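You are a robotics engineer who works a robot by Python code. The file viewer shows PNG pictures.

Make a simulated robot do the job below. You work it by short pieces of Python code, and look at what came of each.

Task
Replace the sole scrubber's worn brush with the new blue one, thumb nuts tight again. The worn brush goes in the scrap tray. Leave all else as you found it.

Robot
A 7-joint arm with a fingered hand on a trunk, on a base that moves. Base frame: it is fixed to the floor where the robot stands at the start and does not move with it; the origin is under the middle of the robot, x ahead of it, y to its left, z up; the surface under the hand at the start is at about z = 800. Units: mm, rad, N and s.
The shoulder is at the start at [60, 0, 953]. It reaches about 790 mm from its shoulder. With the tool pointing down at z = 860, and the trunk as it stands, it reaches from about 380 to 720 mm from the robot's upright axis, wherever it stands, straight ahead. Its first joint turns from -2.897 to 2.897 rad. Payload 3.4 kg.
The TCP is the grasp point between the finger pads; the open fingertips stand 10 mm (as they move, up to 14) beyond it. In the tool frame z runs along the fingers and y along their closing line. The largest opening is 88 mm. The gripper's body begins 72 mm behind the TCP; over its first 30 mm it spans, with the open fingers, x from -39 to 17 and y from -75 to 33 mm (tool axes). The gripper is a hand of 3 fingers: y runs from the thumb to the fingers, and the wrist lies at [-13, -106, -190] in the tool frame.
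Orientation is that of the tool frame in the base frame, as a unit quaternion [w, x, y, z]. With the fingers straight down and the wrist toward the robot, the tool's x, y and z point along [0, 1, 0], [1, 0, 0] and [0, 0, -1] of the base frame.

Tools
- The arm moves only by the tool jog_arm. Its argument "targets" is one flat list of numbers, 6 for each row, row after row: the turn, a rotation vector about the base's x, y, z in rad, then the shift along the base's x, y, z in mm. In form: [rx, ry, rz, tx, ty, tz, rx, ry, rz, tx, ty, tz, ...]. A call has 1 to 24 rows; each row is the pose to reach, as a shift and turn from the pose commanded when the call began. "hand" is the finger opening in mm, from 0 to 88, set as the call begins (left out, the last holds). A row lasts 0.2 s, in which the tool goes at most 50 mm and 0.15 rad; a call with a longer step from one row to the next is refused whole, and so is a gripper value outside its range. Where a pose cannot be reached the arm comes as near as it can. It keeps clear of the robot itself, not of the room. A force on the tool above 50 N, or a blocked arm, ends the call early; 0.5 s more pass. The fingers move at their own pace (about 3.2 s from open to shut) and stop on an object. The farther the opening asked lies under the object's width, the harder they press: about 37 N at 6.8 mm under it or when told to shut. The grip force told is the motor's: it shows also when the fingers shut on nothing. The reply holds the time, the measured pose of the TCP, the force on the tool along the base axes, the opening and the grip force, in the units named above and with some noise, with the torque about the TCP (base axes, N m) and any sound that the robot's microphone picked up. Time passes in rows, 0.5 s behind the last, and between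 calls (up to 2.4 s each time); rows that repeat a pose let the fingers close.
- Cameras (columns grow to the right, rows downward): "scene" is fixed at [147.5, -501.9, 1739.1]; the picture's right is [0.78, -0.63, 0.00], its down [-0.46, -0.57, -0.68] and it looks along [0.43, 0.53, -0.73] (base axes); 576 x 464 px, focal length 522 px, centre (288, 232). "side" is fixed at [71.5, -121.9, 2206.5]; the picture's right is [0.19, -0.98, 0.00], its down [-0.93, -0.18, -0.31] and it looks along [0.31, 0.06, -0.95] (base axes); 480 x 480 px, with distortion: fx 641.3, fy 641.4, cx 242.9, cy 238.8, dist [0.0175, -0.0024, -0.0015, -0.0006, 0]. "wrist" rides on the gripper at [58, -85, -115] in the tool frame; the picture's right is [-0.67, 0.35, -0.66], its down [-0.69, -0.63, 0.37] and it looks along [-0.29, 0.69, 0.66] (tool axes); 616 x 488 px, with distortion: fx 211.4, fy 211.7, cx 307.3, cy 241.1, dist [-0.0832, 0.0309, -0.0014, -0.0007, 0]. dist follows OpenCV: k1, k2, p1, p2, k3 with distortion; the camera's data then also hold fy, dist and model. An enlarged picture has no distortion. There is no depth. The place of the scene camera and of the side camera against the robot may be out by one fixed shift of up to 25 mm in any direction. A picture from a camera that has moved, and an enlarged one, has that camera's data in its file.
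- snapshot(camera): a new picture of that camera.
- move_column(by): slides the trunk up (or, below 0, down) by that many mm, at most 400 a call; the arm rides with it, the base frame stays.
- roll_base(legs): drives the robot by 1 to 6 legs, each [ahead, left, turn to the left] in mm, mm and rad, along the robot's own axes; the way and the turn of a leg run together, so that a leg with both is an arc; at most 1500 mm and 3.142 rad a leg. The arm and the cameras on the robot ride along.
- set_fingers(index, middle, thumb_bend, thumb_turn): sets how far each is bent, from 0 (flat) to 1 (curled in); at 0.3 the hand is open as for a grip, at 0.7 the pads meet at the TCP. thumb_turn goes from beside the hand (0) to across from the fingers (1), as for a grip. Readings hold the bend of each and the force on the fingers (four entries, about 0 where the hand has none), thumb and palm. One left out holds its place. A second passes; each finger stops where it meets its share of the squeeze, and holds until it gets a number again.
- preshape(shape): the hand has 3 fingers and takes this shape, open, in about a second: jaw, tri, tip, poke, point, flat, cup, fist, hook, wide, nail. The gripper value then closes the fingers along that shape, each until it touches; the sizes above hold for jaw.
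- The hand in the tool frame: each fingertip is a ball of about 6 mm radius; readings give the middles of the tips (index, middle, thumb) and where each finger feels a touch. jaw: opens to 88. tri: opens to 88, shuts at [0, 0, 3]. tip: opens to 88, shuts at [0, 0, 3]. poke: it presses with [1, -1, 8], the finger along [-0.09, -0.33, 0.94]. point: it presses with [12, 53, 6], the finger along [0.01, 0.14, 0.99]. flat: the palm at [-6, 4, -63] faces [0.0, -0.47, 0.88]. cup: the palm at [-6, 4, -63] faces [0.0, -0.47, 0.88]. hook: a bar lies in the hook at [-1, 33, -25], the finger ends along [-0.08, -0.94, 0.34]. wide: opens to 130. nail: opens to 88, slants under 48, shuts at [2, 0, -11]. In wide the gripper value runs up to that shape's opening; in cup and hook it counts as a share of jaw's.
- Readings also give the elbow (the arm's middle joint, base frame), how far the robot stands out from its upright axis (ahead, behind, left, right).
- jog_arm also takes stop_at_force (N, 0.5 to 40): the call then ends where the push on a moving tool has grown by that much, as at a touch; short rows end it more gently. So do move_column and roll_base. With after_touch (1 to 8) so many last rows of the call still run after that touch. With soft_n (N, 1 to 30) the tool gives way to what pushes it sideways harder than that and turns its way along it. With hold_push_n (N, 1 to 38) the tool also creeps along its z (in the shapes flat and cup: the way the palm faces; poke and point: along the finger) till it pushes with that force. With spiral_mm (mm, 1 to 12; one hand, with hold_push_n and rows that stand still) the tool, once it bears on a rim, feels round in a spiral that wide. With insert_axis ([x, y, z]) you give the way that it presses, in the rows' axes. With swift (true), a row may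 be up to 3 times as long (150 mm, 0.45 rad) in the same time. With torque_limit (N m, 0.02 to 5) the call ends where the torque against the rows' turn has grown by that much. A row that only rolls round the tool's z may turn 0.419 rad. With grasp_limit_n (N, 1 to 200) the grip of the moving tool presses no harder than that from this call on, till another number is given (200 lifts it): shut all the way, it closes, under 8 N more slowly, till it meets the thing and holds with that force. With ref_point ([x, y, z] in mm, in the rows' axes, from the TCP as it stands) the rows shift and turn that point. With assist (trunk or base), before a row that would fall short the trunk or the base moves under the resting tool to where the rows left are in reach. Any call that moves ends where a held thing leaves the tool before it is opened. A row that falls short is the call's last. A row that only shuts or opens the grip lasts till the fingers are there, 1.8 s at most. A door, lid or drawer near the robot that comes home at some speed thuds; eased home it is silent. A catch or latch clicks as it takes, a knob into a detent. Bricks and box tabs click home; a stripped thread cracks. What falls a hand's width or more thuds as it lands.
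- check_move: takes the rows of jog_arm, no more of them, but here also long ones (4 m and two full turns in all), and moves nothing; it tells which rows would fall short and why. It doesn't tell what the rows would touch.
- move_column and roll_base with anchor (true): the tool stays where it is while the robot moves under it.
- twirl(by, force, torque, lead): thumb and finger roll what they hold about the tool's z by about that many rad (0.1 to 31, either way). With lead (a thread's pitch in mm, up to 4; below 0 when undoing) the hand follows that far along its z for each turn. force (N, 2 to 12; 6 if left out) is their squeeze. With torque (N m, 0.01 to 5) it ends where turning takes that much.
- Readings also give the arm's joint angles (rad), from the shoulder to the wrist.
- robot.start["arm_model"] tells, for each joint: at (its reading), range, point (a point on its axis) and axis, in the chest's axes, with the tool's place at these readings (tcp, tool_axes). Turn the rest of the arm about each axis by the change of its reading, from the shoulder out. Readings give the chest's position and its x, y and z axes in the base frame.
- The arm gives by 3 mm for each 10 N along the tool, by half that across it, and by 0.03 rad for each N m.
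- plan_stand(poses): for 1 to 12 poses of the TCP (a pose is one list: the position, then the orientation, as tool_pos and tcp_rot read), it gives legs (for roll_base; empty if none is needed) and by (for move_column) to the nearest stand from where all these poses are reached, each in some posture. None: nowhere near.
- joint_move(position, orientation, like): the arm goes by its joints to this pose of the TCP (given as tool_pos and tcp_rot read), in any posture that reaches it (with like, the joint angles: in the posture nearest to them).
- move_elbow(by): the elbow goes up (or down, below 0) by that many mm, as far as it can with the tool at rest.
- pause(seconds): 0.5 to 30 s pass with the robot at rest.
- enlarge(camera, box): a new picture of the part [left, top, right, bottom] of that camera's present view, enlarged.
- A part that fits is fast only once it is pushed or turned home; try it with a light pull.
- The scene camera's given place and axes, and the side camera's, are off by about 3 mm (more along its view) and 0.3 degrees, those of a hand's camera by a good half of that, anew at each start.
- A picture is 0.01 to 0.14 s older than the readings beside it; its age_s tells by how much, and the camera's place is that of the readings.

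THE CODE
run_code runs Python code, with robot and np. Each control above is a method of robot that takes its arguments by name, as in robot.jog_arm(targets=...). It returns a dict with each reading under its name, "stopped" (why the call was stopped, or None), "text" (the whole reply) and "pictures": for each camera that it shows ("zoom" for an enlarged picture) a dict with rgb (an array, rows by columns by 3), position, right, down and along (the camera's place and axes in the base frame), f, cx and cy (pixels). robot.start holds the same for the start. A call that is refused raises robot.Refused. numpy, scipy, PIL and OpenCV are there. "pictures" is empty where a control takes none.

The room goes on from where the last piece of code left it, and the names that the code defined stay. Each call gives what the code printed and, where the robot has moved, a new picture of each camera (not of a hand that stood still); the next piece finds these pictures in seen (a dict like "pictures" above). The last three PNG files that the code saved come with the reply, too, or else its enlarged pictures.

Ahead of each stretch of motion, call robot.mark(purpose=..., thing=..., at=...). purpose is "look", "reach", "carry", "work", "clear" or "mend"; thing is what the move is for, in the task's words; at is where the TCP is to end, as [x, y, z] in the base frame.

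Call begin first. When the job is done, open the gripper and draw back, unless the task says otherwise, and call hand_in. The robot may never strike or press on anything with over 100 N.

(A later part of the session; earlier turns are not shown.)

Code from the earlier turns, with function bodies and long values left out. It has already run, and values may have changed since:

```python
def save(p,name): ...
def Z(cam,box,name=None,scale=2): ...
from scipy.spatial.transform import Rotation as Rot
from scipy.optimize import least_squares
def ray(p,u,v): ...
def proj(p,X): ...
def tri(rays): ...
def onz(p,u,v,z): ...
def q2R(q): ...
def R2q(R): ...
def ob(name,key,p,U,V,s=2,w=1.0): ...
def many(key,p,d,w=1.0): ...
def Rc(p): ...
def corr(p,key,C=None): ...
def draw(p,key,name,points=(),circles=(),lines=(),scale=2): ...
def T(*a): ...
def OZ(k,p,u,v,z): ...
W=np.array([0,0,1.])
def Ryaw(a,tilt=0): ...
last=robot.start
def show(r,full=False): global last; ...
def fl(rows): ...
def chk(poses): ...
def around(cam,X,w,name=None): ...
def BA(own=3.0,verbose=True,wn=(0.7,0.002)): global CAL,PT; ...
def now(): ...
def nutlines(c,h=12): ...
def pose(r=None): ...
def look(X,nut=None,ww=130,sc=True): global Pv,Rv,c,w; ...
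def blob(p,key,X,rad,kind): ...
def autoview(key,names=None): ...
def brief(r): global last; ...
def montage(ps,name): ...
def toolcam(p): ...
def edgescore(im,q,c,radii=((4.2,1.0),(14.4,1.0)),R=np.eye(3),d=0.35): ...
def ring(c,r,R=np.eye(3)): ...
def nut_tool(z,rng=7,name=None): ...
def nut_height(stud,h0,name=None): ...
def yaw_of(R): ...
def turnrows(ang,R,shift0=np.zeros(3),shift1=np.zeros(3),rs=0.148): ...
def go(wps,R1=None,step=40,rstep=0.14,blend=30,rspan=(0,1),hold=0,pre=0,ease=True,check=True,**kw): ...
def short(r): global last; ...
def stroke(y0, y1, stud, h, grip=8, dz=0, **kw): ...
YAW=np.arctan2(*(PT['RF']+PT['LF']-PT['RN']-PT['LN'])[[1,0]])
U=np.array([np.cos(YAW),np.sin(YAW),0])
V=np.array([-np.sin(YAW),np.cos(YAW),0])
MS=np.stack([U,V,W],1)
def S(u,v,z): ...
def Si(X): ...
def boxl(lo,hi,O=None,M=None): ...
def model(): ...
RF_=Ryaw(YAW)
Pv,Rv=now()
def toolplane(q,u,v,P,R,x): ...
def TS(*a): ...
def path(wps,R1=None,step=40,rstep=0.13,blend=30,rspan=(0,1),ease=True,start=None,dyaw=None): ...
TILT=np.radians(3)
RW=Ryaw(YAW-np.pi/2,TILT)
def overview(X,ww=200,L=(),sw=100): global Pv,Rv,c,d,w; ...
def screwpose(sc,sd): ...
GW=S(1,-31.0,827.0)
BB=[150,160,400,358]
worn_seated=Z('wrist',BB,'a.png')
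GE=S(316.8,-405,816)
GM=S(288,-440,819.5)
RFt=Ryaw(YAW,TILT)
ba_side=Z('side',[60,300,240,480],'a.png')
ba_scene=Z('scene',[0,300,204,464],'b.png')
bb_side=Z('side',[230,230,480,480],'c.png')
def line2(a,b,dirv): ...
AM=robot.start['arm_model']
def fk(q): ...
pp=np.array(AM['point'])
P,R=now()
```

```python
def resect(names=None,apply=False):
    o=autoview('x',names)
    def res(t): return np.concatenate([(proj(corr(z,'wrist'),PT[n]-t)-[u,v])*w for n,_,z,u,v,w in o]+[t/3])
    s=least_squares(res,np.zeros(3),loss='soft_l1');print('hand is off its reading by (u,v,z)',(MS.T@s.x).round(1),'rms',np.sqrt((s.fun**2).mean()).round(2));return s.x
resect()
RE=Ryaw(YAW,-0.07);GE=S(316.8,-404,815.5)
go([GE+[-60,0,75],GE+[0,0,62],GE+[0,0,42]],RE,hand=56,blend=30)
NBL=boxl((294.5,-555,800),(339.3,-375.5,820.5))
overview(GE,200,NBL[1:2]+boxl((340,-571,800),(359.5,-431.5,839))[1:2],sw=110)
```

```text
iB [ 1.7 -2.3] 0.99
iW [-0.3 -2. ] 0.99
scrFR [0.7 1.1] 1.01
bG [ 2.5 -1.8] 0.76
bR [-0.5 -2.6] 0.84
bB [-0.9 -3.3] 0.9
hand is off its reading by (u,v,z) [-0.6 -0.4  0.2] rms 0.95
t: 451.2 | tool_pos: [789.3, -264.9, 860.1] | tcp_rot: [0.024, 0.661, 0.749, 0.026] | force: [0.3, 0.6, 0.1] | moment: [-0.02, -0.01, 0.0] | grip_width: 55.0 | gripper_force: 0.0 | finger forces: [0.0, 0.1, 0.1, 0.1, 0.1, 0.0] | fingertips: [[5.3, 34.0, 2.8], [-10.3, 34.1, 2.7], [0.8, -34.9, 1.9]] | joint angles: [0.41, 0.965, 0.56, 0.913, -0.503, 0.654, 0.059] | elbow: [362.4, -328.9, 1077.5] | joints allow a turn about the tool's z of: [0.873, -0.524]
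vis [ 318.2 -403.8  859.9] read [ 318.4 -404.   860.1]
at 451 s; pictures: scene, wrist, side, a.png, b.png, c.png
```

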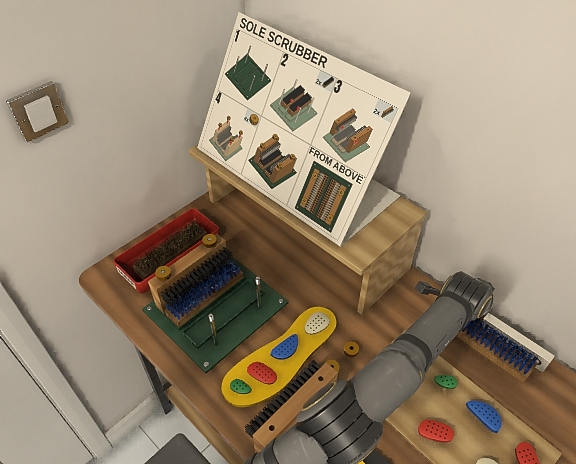

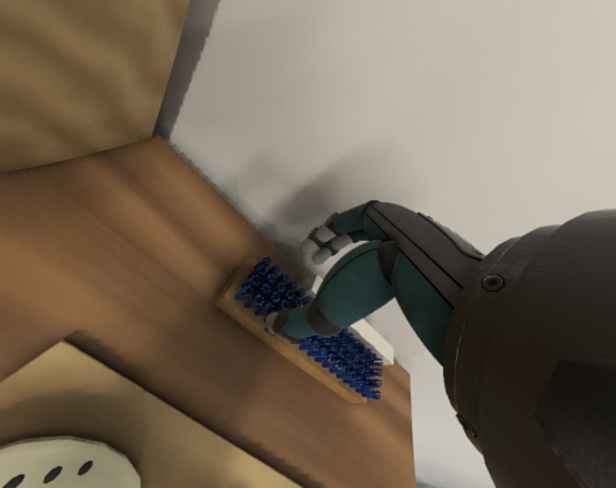

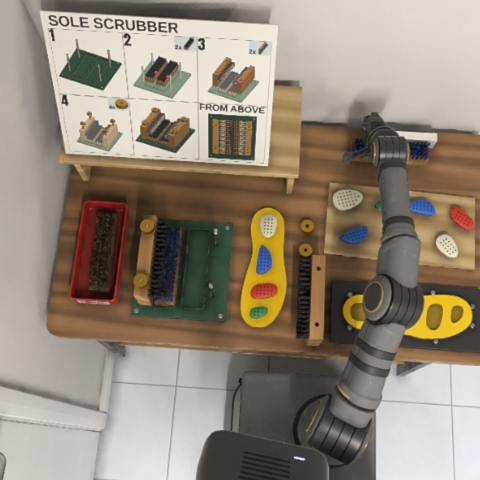

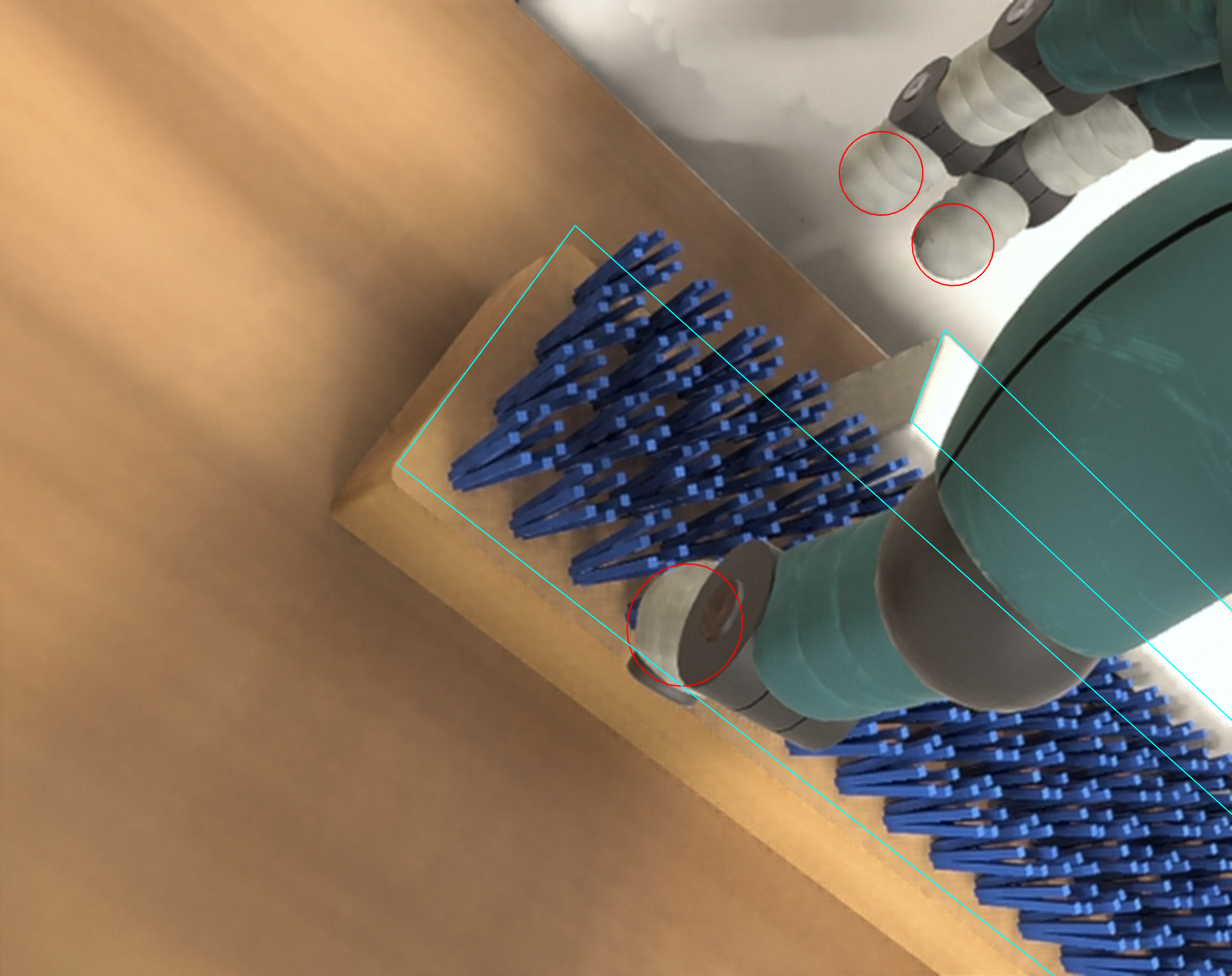

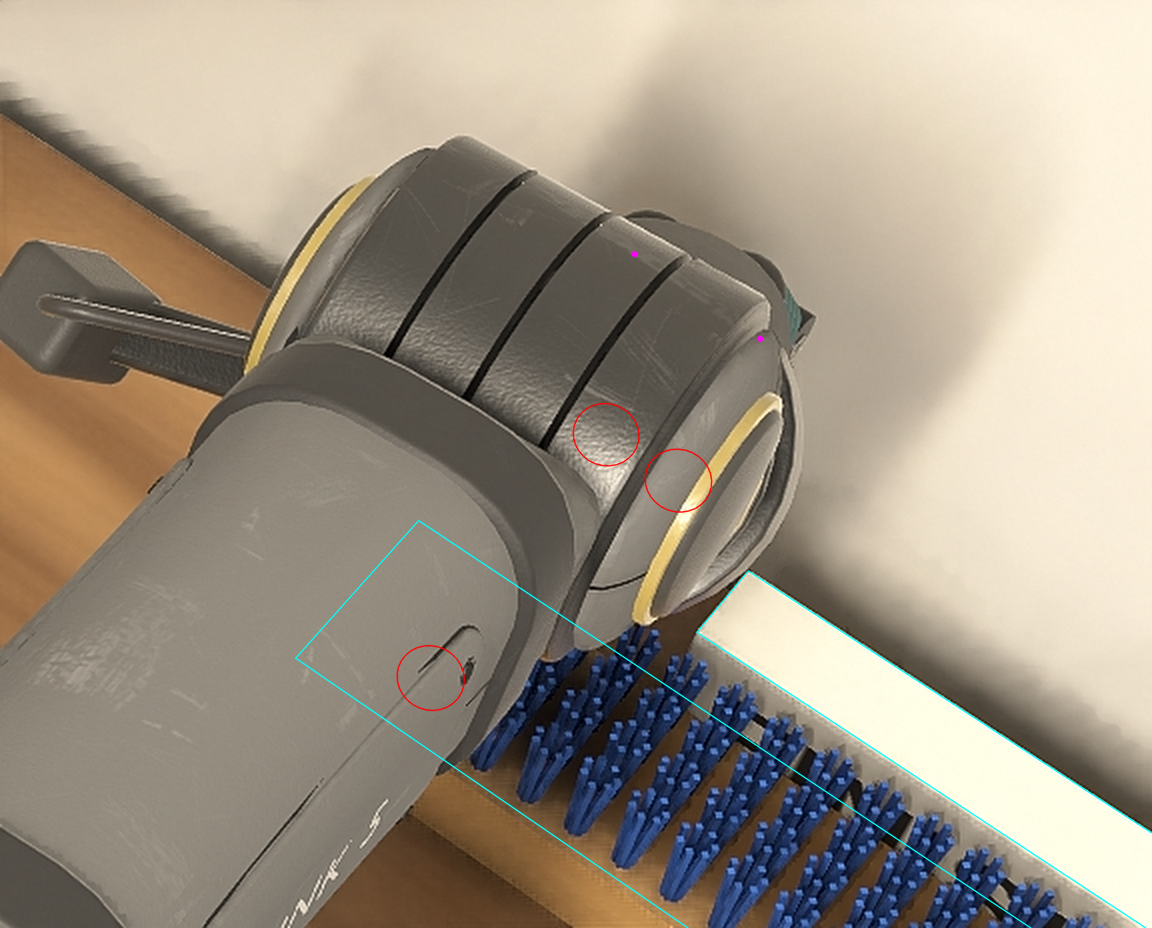

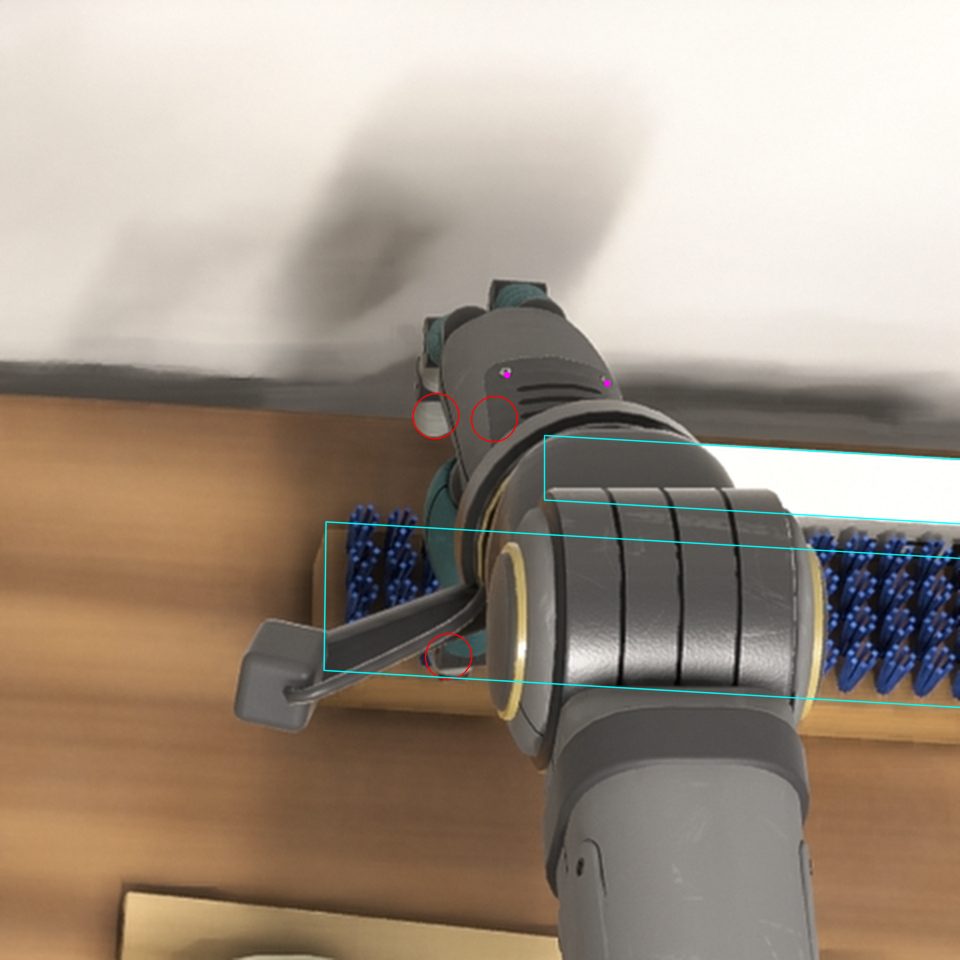

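```python
dl=S(315.8,-403.5,815.5)-Pv
r=show(robot.jog_arm(targets=fl([np.r_[0,0,0,dl[:2],dl[2]*f] for f in (.15,.35,.55,.75,.92,1)]),stop_at_force=4,hand=52))
assert not r['stopped']
show(robot.jog_arm(targets=[0]*6,hand=0,grasp_limit_n=16))
assert 33<last['grip_width']<44
robot.mark(purpose='work',thing='new blue brush',at=S(282.5,-388,816).round().tolist())
dl=-33*U+15*V
show(robot.jog_arm(targets=fl([np.r_[0,0,0,dl*f] for f in (.08,.25,.5,.75,.92,1)])))
overview(now()[0],260,boxl((260,-540,800),(305,-360.5,820.5))[1:2]+boxl((340,-571,800),(359.5,-431.5,839))[1:2],sw=150)
```

```text
t: 453.6 | tool_pos: [784.8, -266.9, 814.2] | tcp_rot: [0.024, 0.661, 0.749, 0.026] | force: [0.3, 0.2, 0.7] | moment: [-0.01, -0.01, 0.01] | grip_width: 51.6 | gripper_force: 0.0 | finger forces: [0.0, 0.0, 0.0, 0.1, 0.0, 0.0] | fingertips: [[4.9, 31.2, 2.6], [-9.8, 32.3, 3.4], [0.3, -32.9, 2.5]] | joint angles: [0.417, 0.99, 0.518, 1.014, -0.517, 0.527, 0.087] | elbow: [364.7, -329.7, 1068.0] | joints allow a turn about the tool's z of: [1.047, -0.524]
t: 454.8 | tool_pos: [784.8, -266.8, 813.8] | tcp_rot: [0.024, 0.661, 0.749, 0.026] | force: [0.0, 0.3, -0.4] | mean force: [0.33, 0.02, 0.34] | moment: [0.01, 0.0, 0.0] | grip_width: 38.2 | gripper_force: 16.1 | finger forces: [9.7, 4.8, 0.1, 0.1, 14.3, 0.0] | fingertips: [[5.8, 25.2, 3.2], [-8.5, 26.1, 3.0], [-0.1, -25.9, 2.5]] | touch: [[5.6, 22.6, 3.5], [-9.3, 22.6, 3.3], [-0.1, -21.9, 3.1]] | joint angles: [0.417, 0.991, 0.518, 1.014, -0.517, 0.527, 0.087] | elbow: [364.7, -329.7, 1068.0] | joints allow a turn about the tool's z of: [1.047, -0.524]
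t: 456.5 | tool_pos: [749.8, -255.4, 814.8] | tcp_rot: [0.024, 0.661, 0.749, 0.026] | force: [1.3, -0.9, 1.5] | moment: [0.0, 0.03, 0.05] | grip_width: 36.8 | gripper_force: 16.3 | finger forces: [10.2, 5.8, 0.0, 0.0, 15.1, 0.1] | fingertips: [[4.0, 24.9, 3.7], [-9.9, 24.5, 2.4], [0.2, -25.7, 2.9]] | touch: [[4.6, 21.8, 3.6], [-10.4, 22.2, 2.9], [-0.2, -22.1, 3.8]] | joint angles: [0.436, 0.829, 0.476, 1.286, -0.52, 0.407, 0.182] | elbow: [346.6, -327.5, 1104.9] | joints allow a turn about the tool's z of: [1.396, -0.873]
vis [ 279.8 -390.2  815.6] read [ 280.4 -389.6  814.8]
at 456 s; pictures: scene, wrist, side, a.png, b.png, c.png
```

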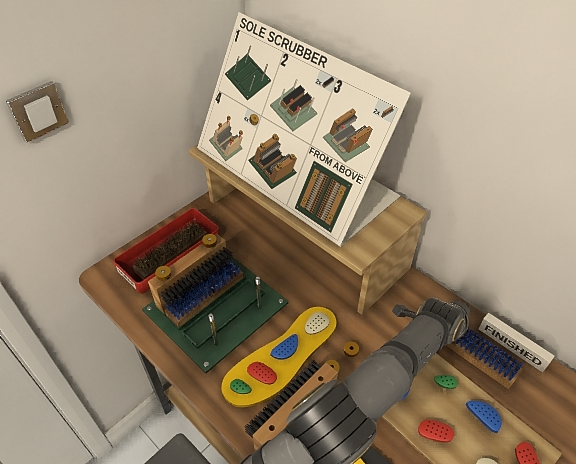

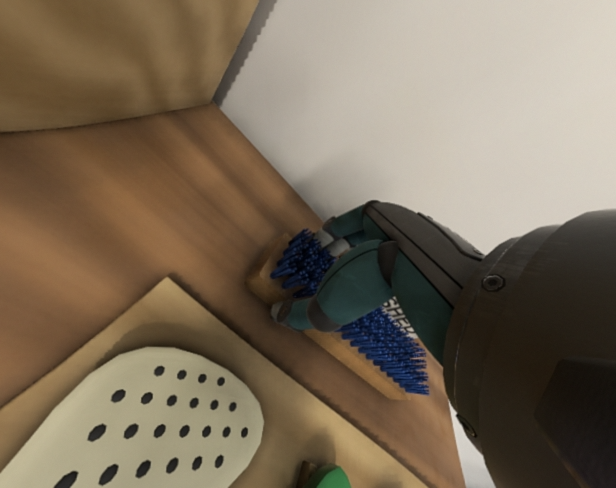

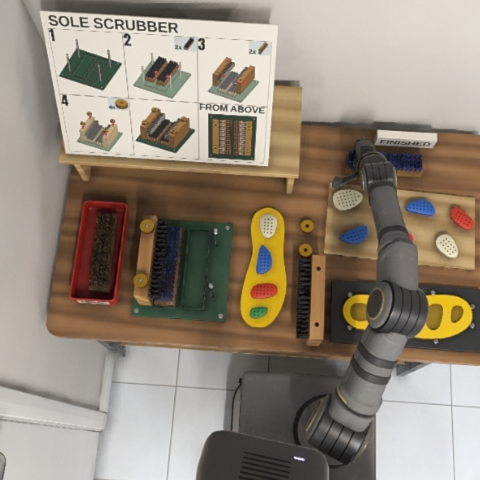

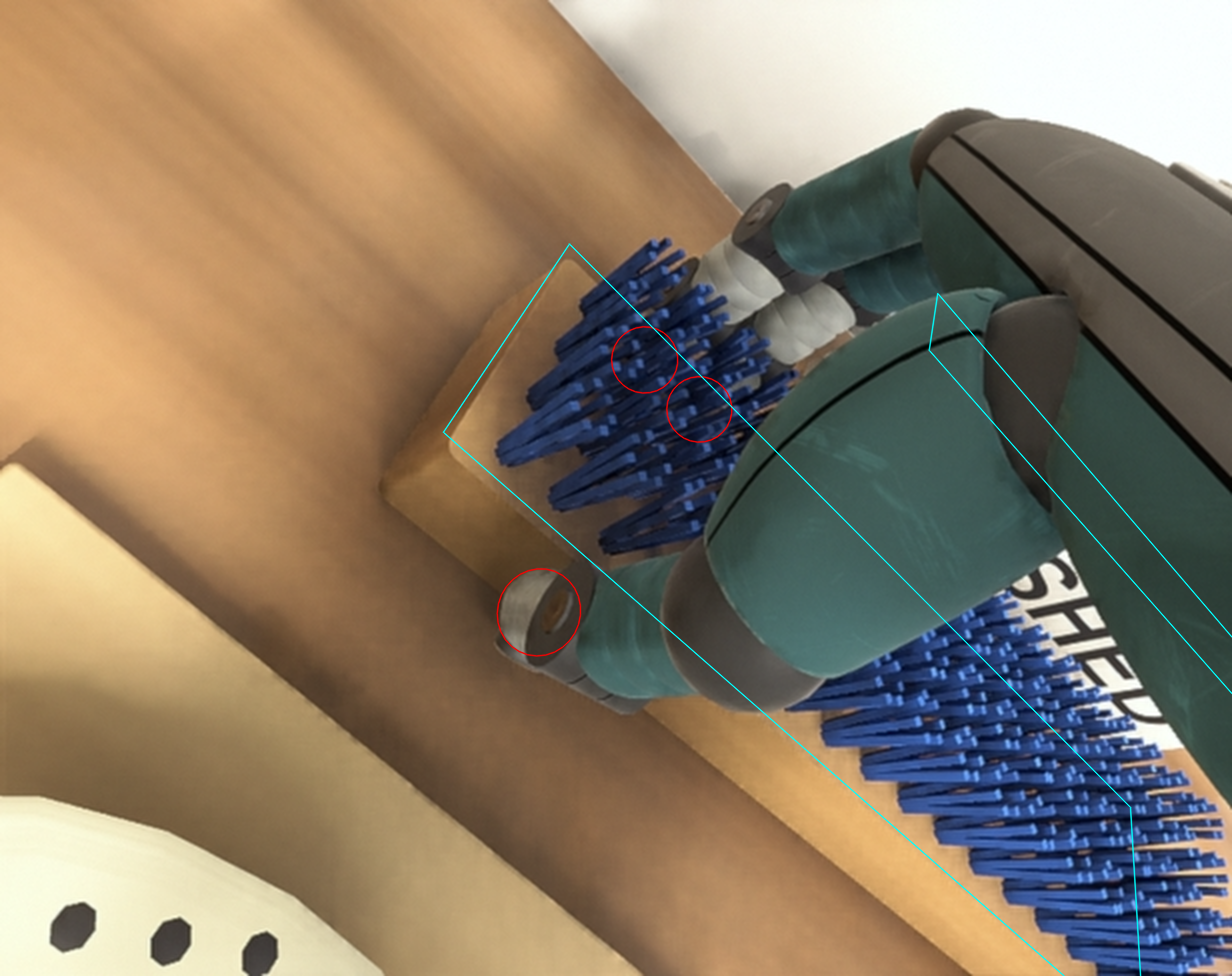

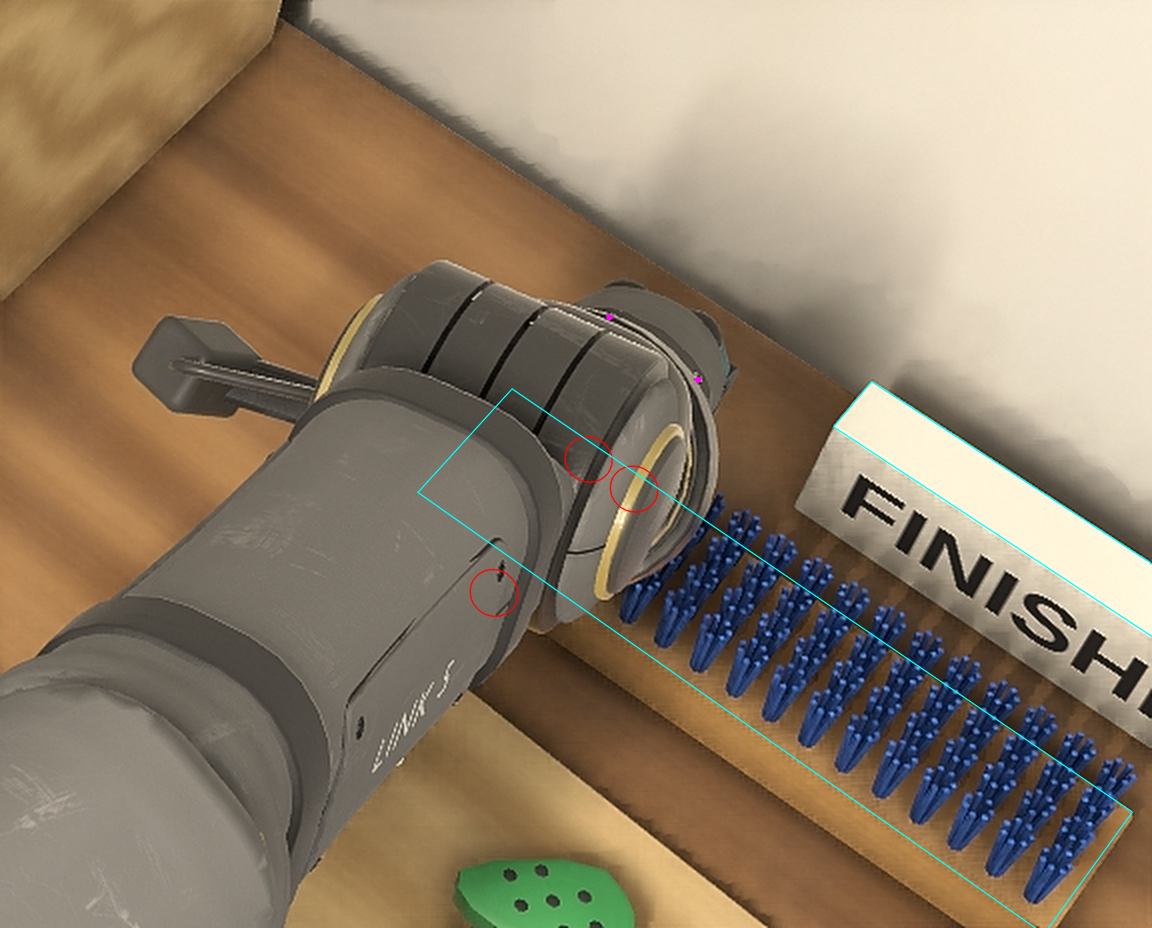

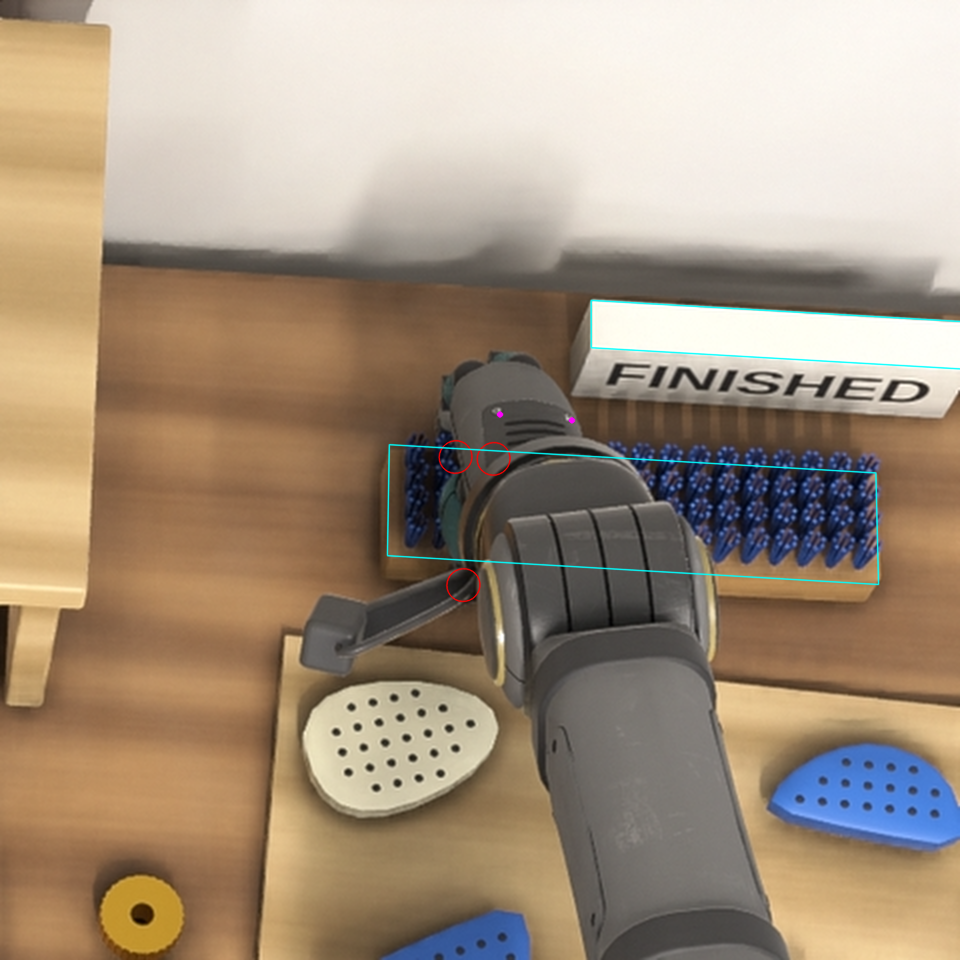

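```python
GM=S(281.3,-449.7,819.8)
robot.mark(purpose='reach',thing='new blue brush',at=GM.round().tolist())
go([GM],RFt,pre=1,hand=53,step=16,hold=1)
NBL=boxl((259.7,-540.5,800),(304.2,-361,820.5))
overview(GM,260,NBL[:2]+boxl((340,-571,800),(359.5,-431.5,839))[1:2],sw=150)
nw=Z('wrist',BB)
# brush outline in the tool frame, as the worn one sat in the grip
Rg=Ryaw(YAW-np.pi/2,TILT);Pg=S(1.35,-30.55,827)
BT=[[Rg.T@(X-Pg) for X in L] for L in boxl((-89.5,-7.8,807.5),(89.5,-52.7,828.3))]
draw(toolcam(nw),None,'b.png',lines=BT);draw(toolcam(worn_seated),None,'c.png',lines=BT)
```

```text
t: 459.1 | tool_pos: [758.3, -311.6, 819.0] | tcp_rot: [-0.017, 0.66, 0.751, -0.02] | force: [-0.4, -0.2, 0.0] | moment: [0.03, -0.02, 0.03] | grip_width: 54.7 | gripper_force: 0.0 | finger forces: [0.0, 0.1, 0.1, 0.0, 0.0, 0.0] | fingertips: [[4.4, 32.7, 3.8], [-9.9, 32.3, 2.8], [-0.4, -33.0, 2.5]] | joint angles: [0.522, 0.974, 0.567, 1.002, -0.456, 0.688, -0.044] | elbow: [358.1, -354.0, 1075.7] | joints allow a turn about the tool's z of: [1.047, -0.524]
vis [ 282.1 -448.2  819.5] read [ 281.7 -446.4  819. ]
at 459 s; pictures: scene, wrist, side, a.png, b.png, c.png
```

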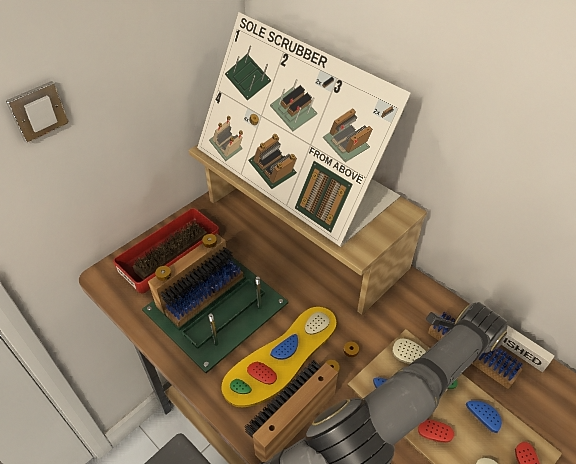

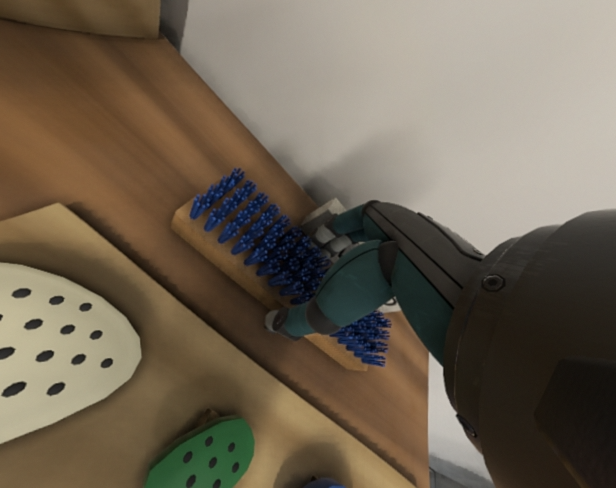

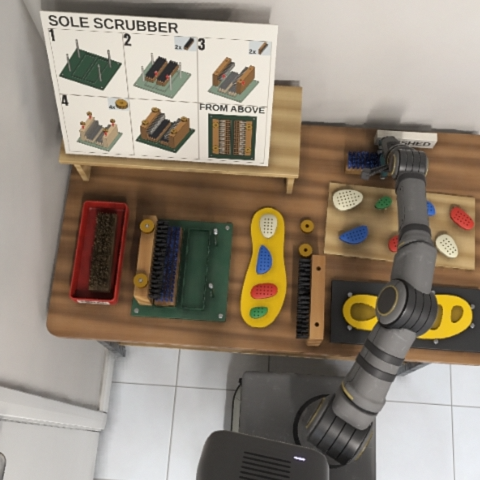

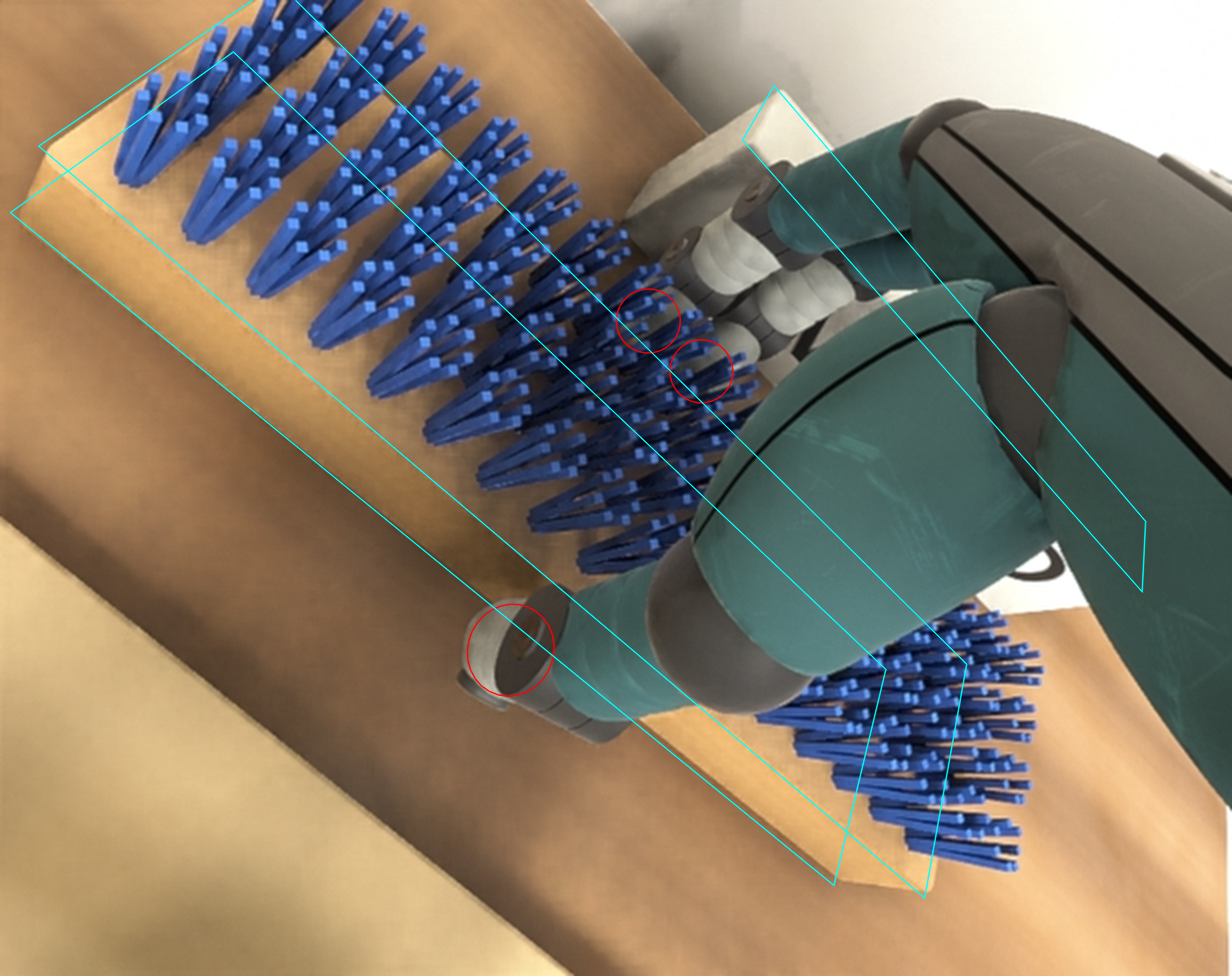

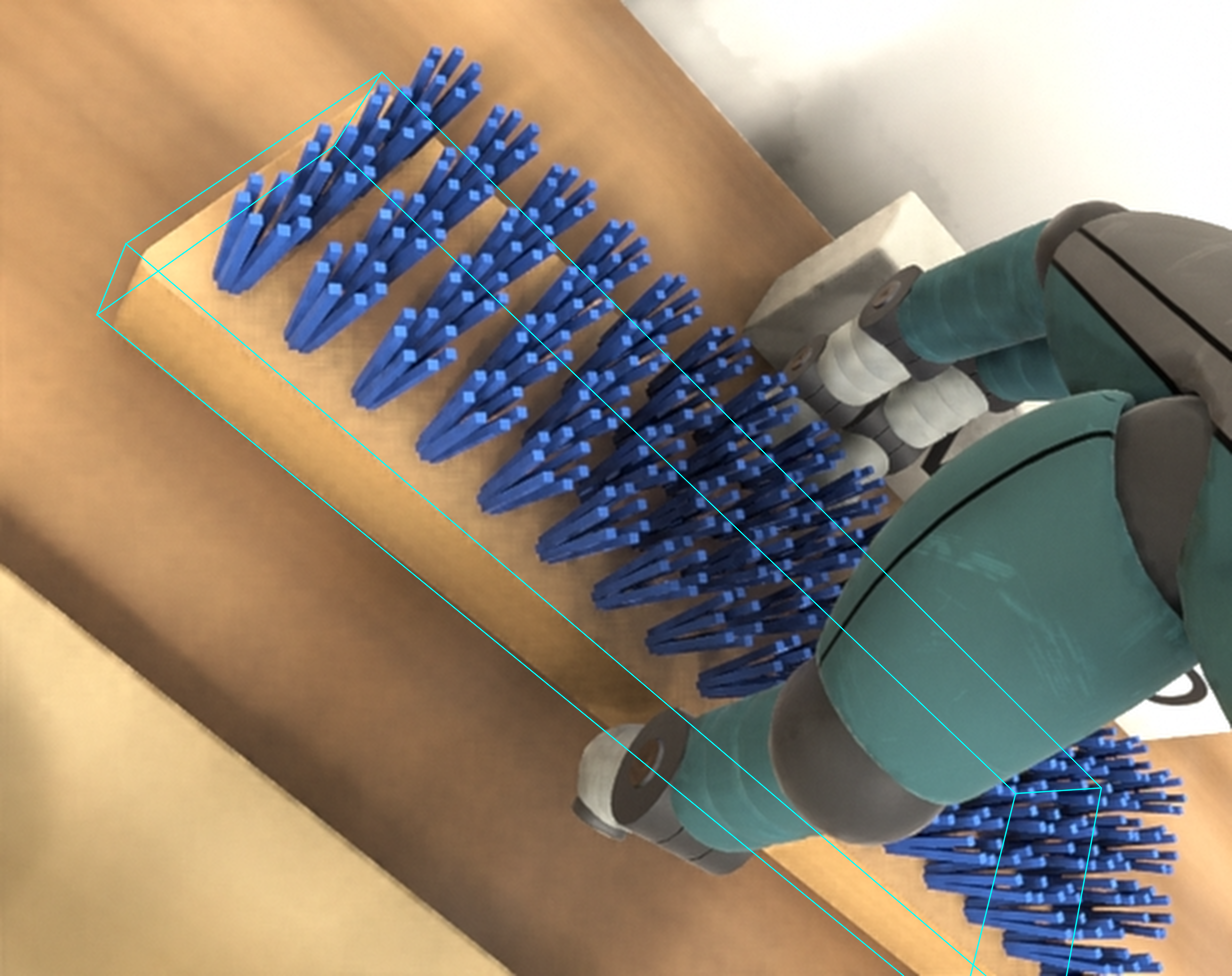

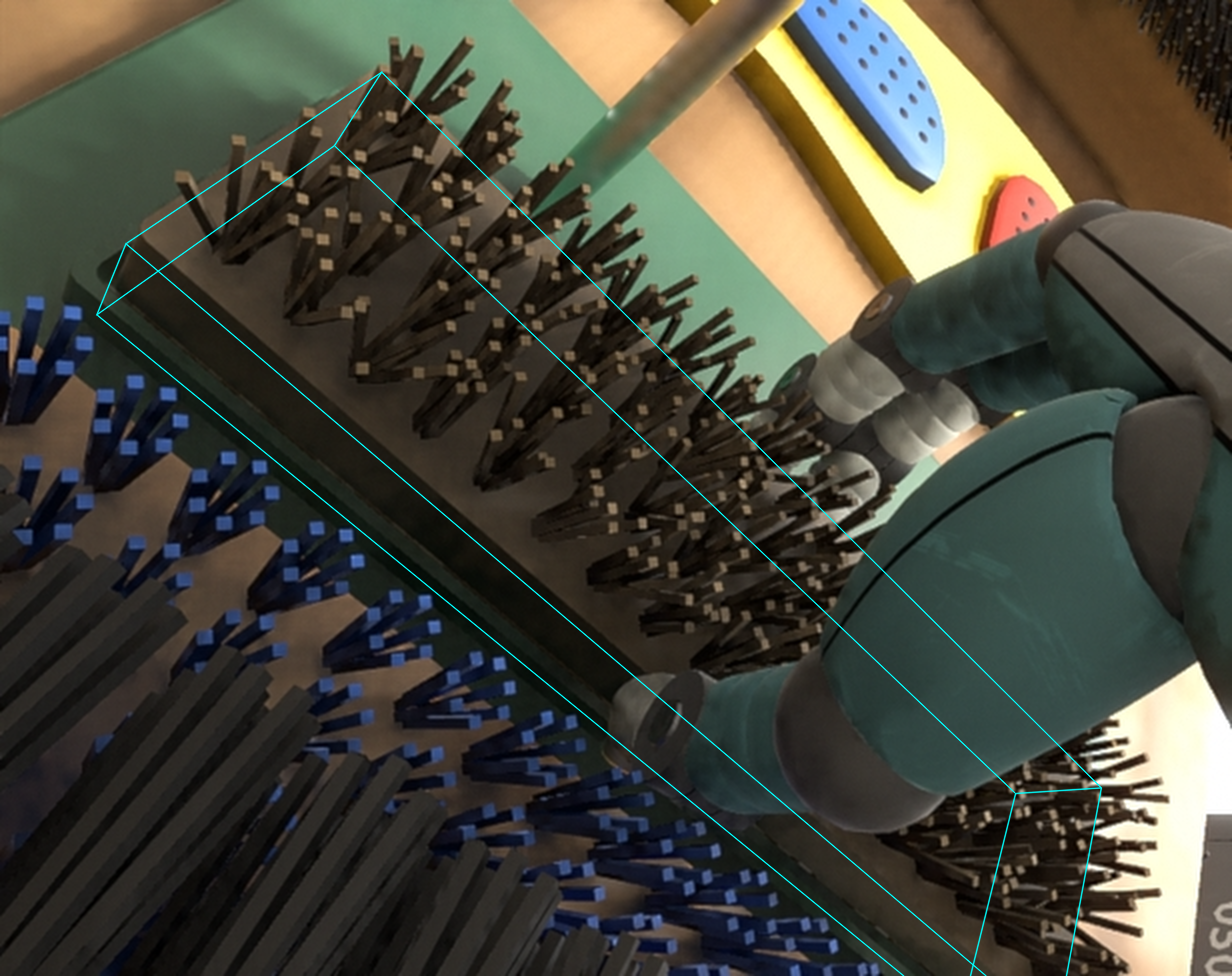

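```python
dl=-1.2*V-0.4*W
show(robot.jog_arm(targets=fl([np.r_[0,0,0,dl]]*4),hand=0,grasp_limit_n=18))
assert 33<last['grip_width']<44
robot.mark(purpose='carry',thing='new blue brush',at=GW.round().tolist())
P,R=now()
go([P+[0,0,50],P+[-70,0,115],S(42,-290,955)],RW,rspan=(.2,1),blend=30,step=35)
nw=Z('wrist',BB);draw(toolcam(nw),None,'a.png',lines=BT)
print(Si(now()[0]))
```

```text
t: 460.5 | tool_pos: [758.5, -314.2, 817.9] | tcp_rot: [-0.017, 0.661, 0.75, -0.02] | force: [-0.1, 0.6, 0.2] | mean force: [0.09, -0.18, 0.14] | moment: [-0.02, -0.02, 0.01] | grip_width: 38.4 | gripper_force: 17.5 | finger forces: [8.5, 5.0, 0.0, 0.0, 13.9, 0.0] | fingertips: [[4.7, 23.8, 3.2], [-8.7, 23.7, 2.8], [0.1, -27.0, 2.0]] | touch: [[5.4, 21.4, 2.7], [-8.4, 20.5, 3.2], [0.4, -22.8, 2.4]] | joint angles: [0.539, 0.988, 0.604, 0.995, -0.499, 0.696, -0.028] | elbow: [357.7, -354.9, 1072.7] | joints allow a turn about the tool's z of: [1.047, -0.524]
t: 464.4 | tool_pos: [502.0, -186.6, 955.9] | tcp_rot: [-0.028, 0.998, 0.062, -0.003] | force: [0.9, 0.1, -1.8] | moment: [-0.01, -0.03, 0.05] | grip_width: 35.4 | gripper_force: 18.2 | finger forces: [11.1, 6.6, 0.0, 0.1, 17.6, 0.0] | fingertips: [[3.5, 23.4, 3.5], [-8.7, 23.7, 2.8], [0.1, -27.0, 2.0]] | touch: [[3.9, 20.1, 3.2], [-8.6, 20.0, 2.7], [-0.3, -23.3, 2.3]] | joint angles: [-0.026, 0.188, 0.386, 1.663, -0.6, 1.574, 2.072] | elbow: [213.7, -253.9, 1201.5] | joints allow a turn about the tool's z of: [0.873, -4.189]
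[  43.8 -290.2  954.7]
at 464 s; pictures: scene, wrist, side, a.png
```

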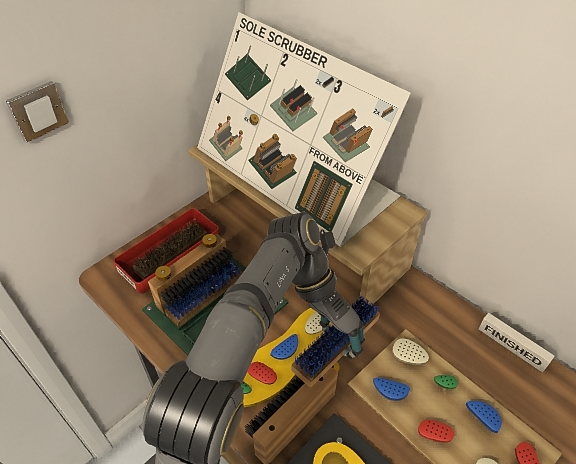

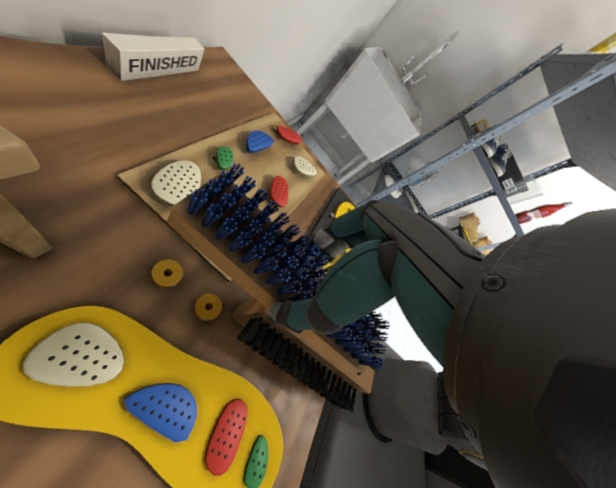

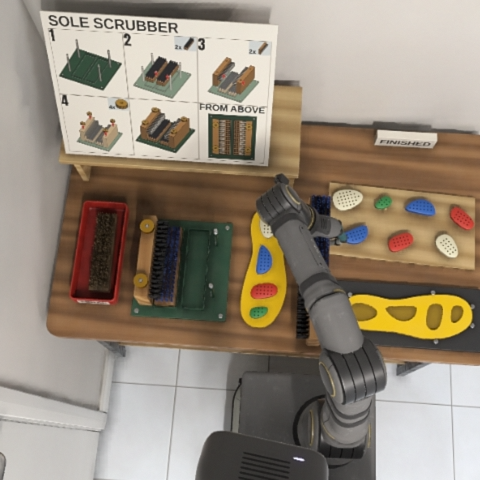

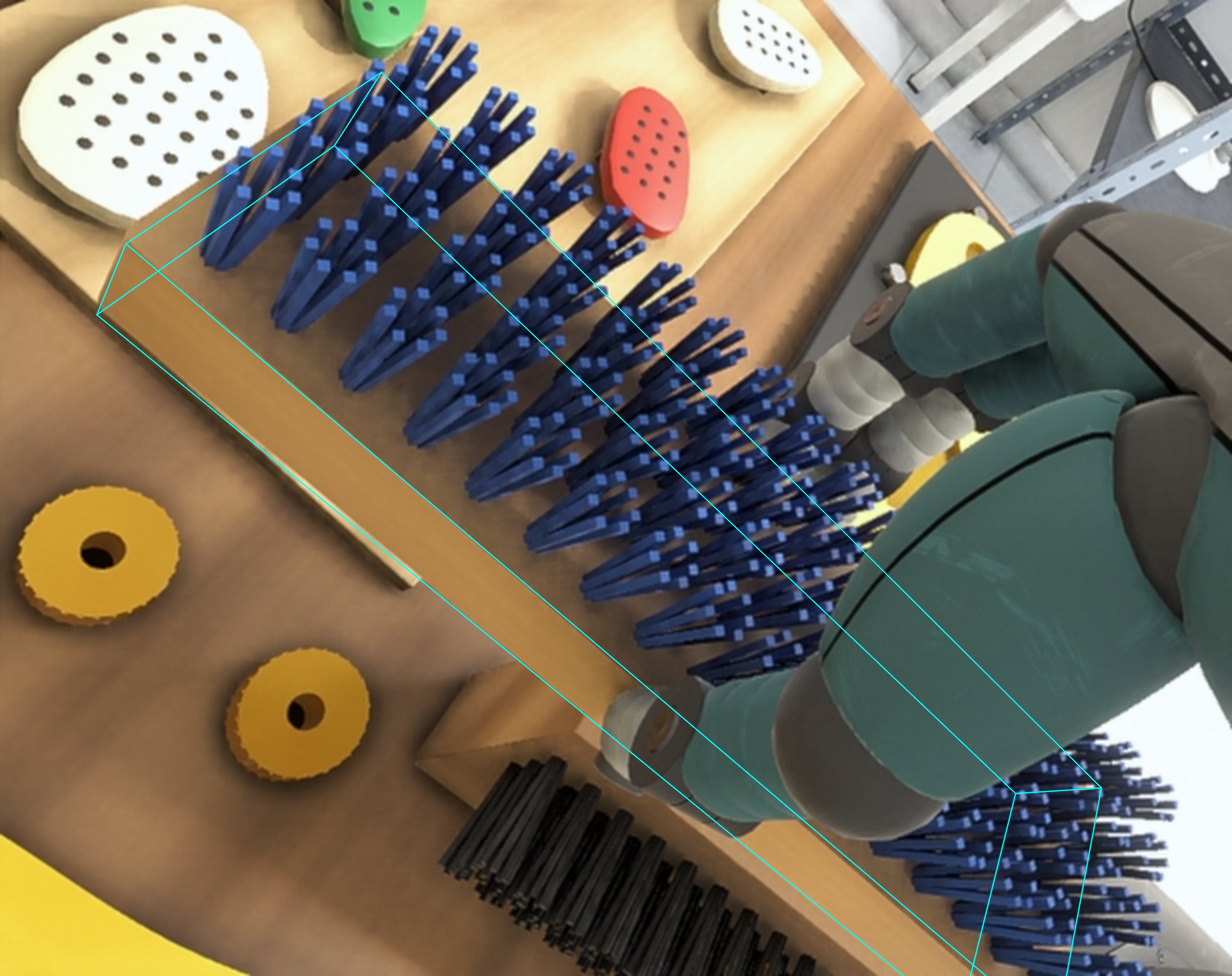

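```python
r=show(robot.roll_base(legs=[[-42,260,0]]));print(r['robot x, y, heading'],r['chest position'])
P,R=now();print(Si(P));t=resect()
assert not r['stopped'] and np.linalg.norm(t)<4
go([S(1,-31.6,935),S(1,-31.6,846)],RW,step=24,blend=8,hold=1)
PKT=boxl((-91,-6.5,807.5),(91,-53.8,816.5))[1:2]
overview(GW,260,PKT,sw=120)
```

```text
t: 466.3 | tool_pos: [427.5, 62.0, 956.3] | tcp_rot: [-0.028, 0.998, 0.06, -0.003] | force: [0.2, -0.7, -0.9] | moment: [-0.02, 0.01, 0.02] | grip_width: 35.4 | gripper_force: 17.8 | finger forces: [10.9, 6.9, 0.0, 0.0, 17.7, 0.1] | fingertips: [[3.5, 23.4, 3.5], [-8.7, 23.7, 2.8], [0.1, -27.0, 2.0]] | touch: [[3.8, 20.4, 2.6], [-9.3, 20.5, 2.9], [-0.4, -23.6, 1.7]] | joint angles: [-0.024, 0.187, 0.384, 1.667, -0.6, 1.573, 2.07] | elbow: [138.0, -5.7, 1201.4]
[5.2, -35.1, 0.126] [4.3, -35.1, 951.9]
[ -0.2 -32.5 955.5]
hand is off its reading by (u,v,z) [0. 0. 0.] rms 0.0
t: 468.2 | tool_pos: [429.6, 61.6, 846.7] | tcp_rot: [-0.028, 0.998, 0.061, -0.002] | force: [0.3, -0.7, -0.4] | moment: [-0.01, 0.01, 0.02] | grip_width: 34.9 | gripper_force: 17.9 | finger forces: [10.5, 7.8, 0.0, 0.1, 18.2, 0.1] | fingertips: [[4.1, 23.8, 4.4], [-8.7, 23.7, 2.8], [-1.7, -27.0, 1.7]] | touch: [[4.8, 19.8, 4.3], [-9.0, 20.6, 3.1], [-1.3, -23.6, 2.8]] | joint angles: [-0.054, 0.33, 0.351, 1.855, -0.672, 1.312, 2.267] | elbow: [172.4, 7.9, 1187.4] | joints allow a turn about the tool's z of: [1.92, -1.222]
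vis [  2.9 -33.4 845.9] read [  2.7 -34.7 846.7]
at 468 s; pictures: scene, wrist, side, a.png, b.png, c.png
```

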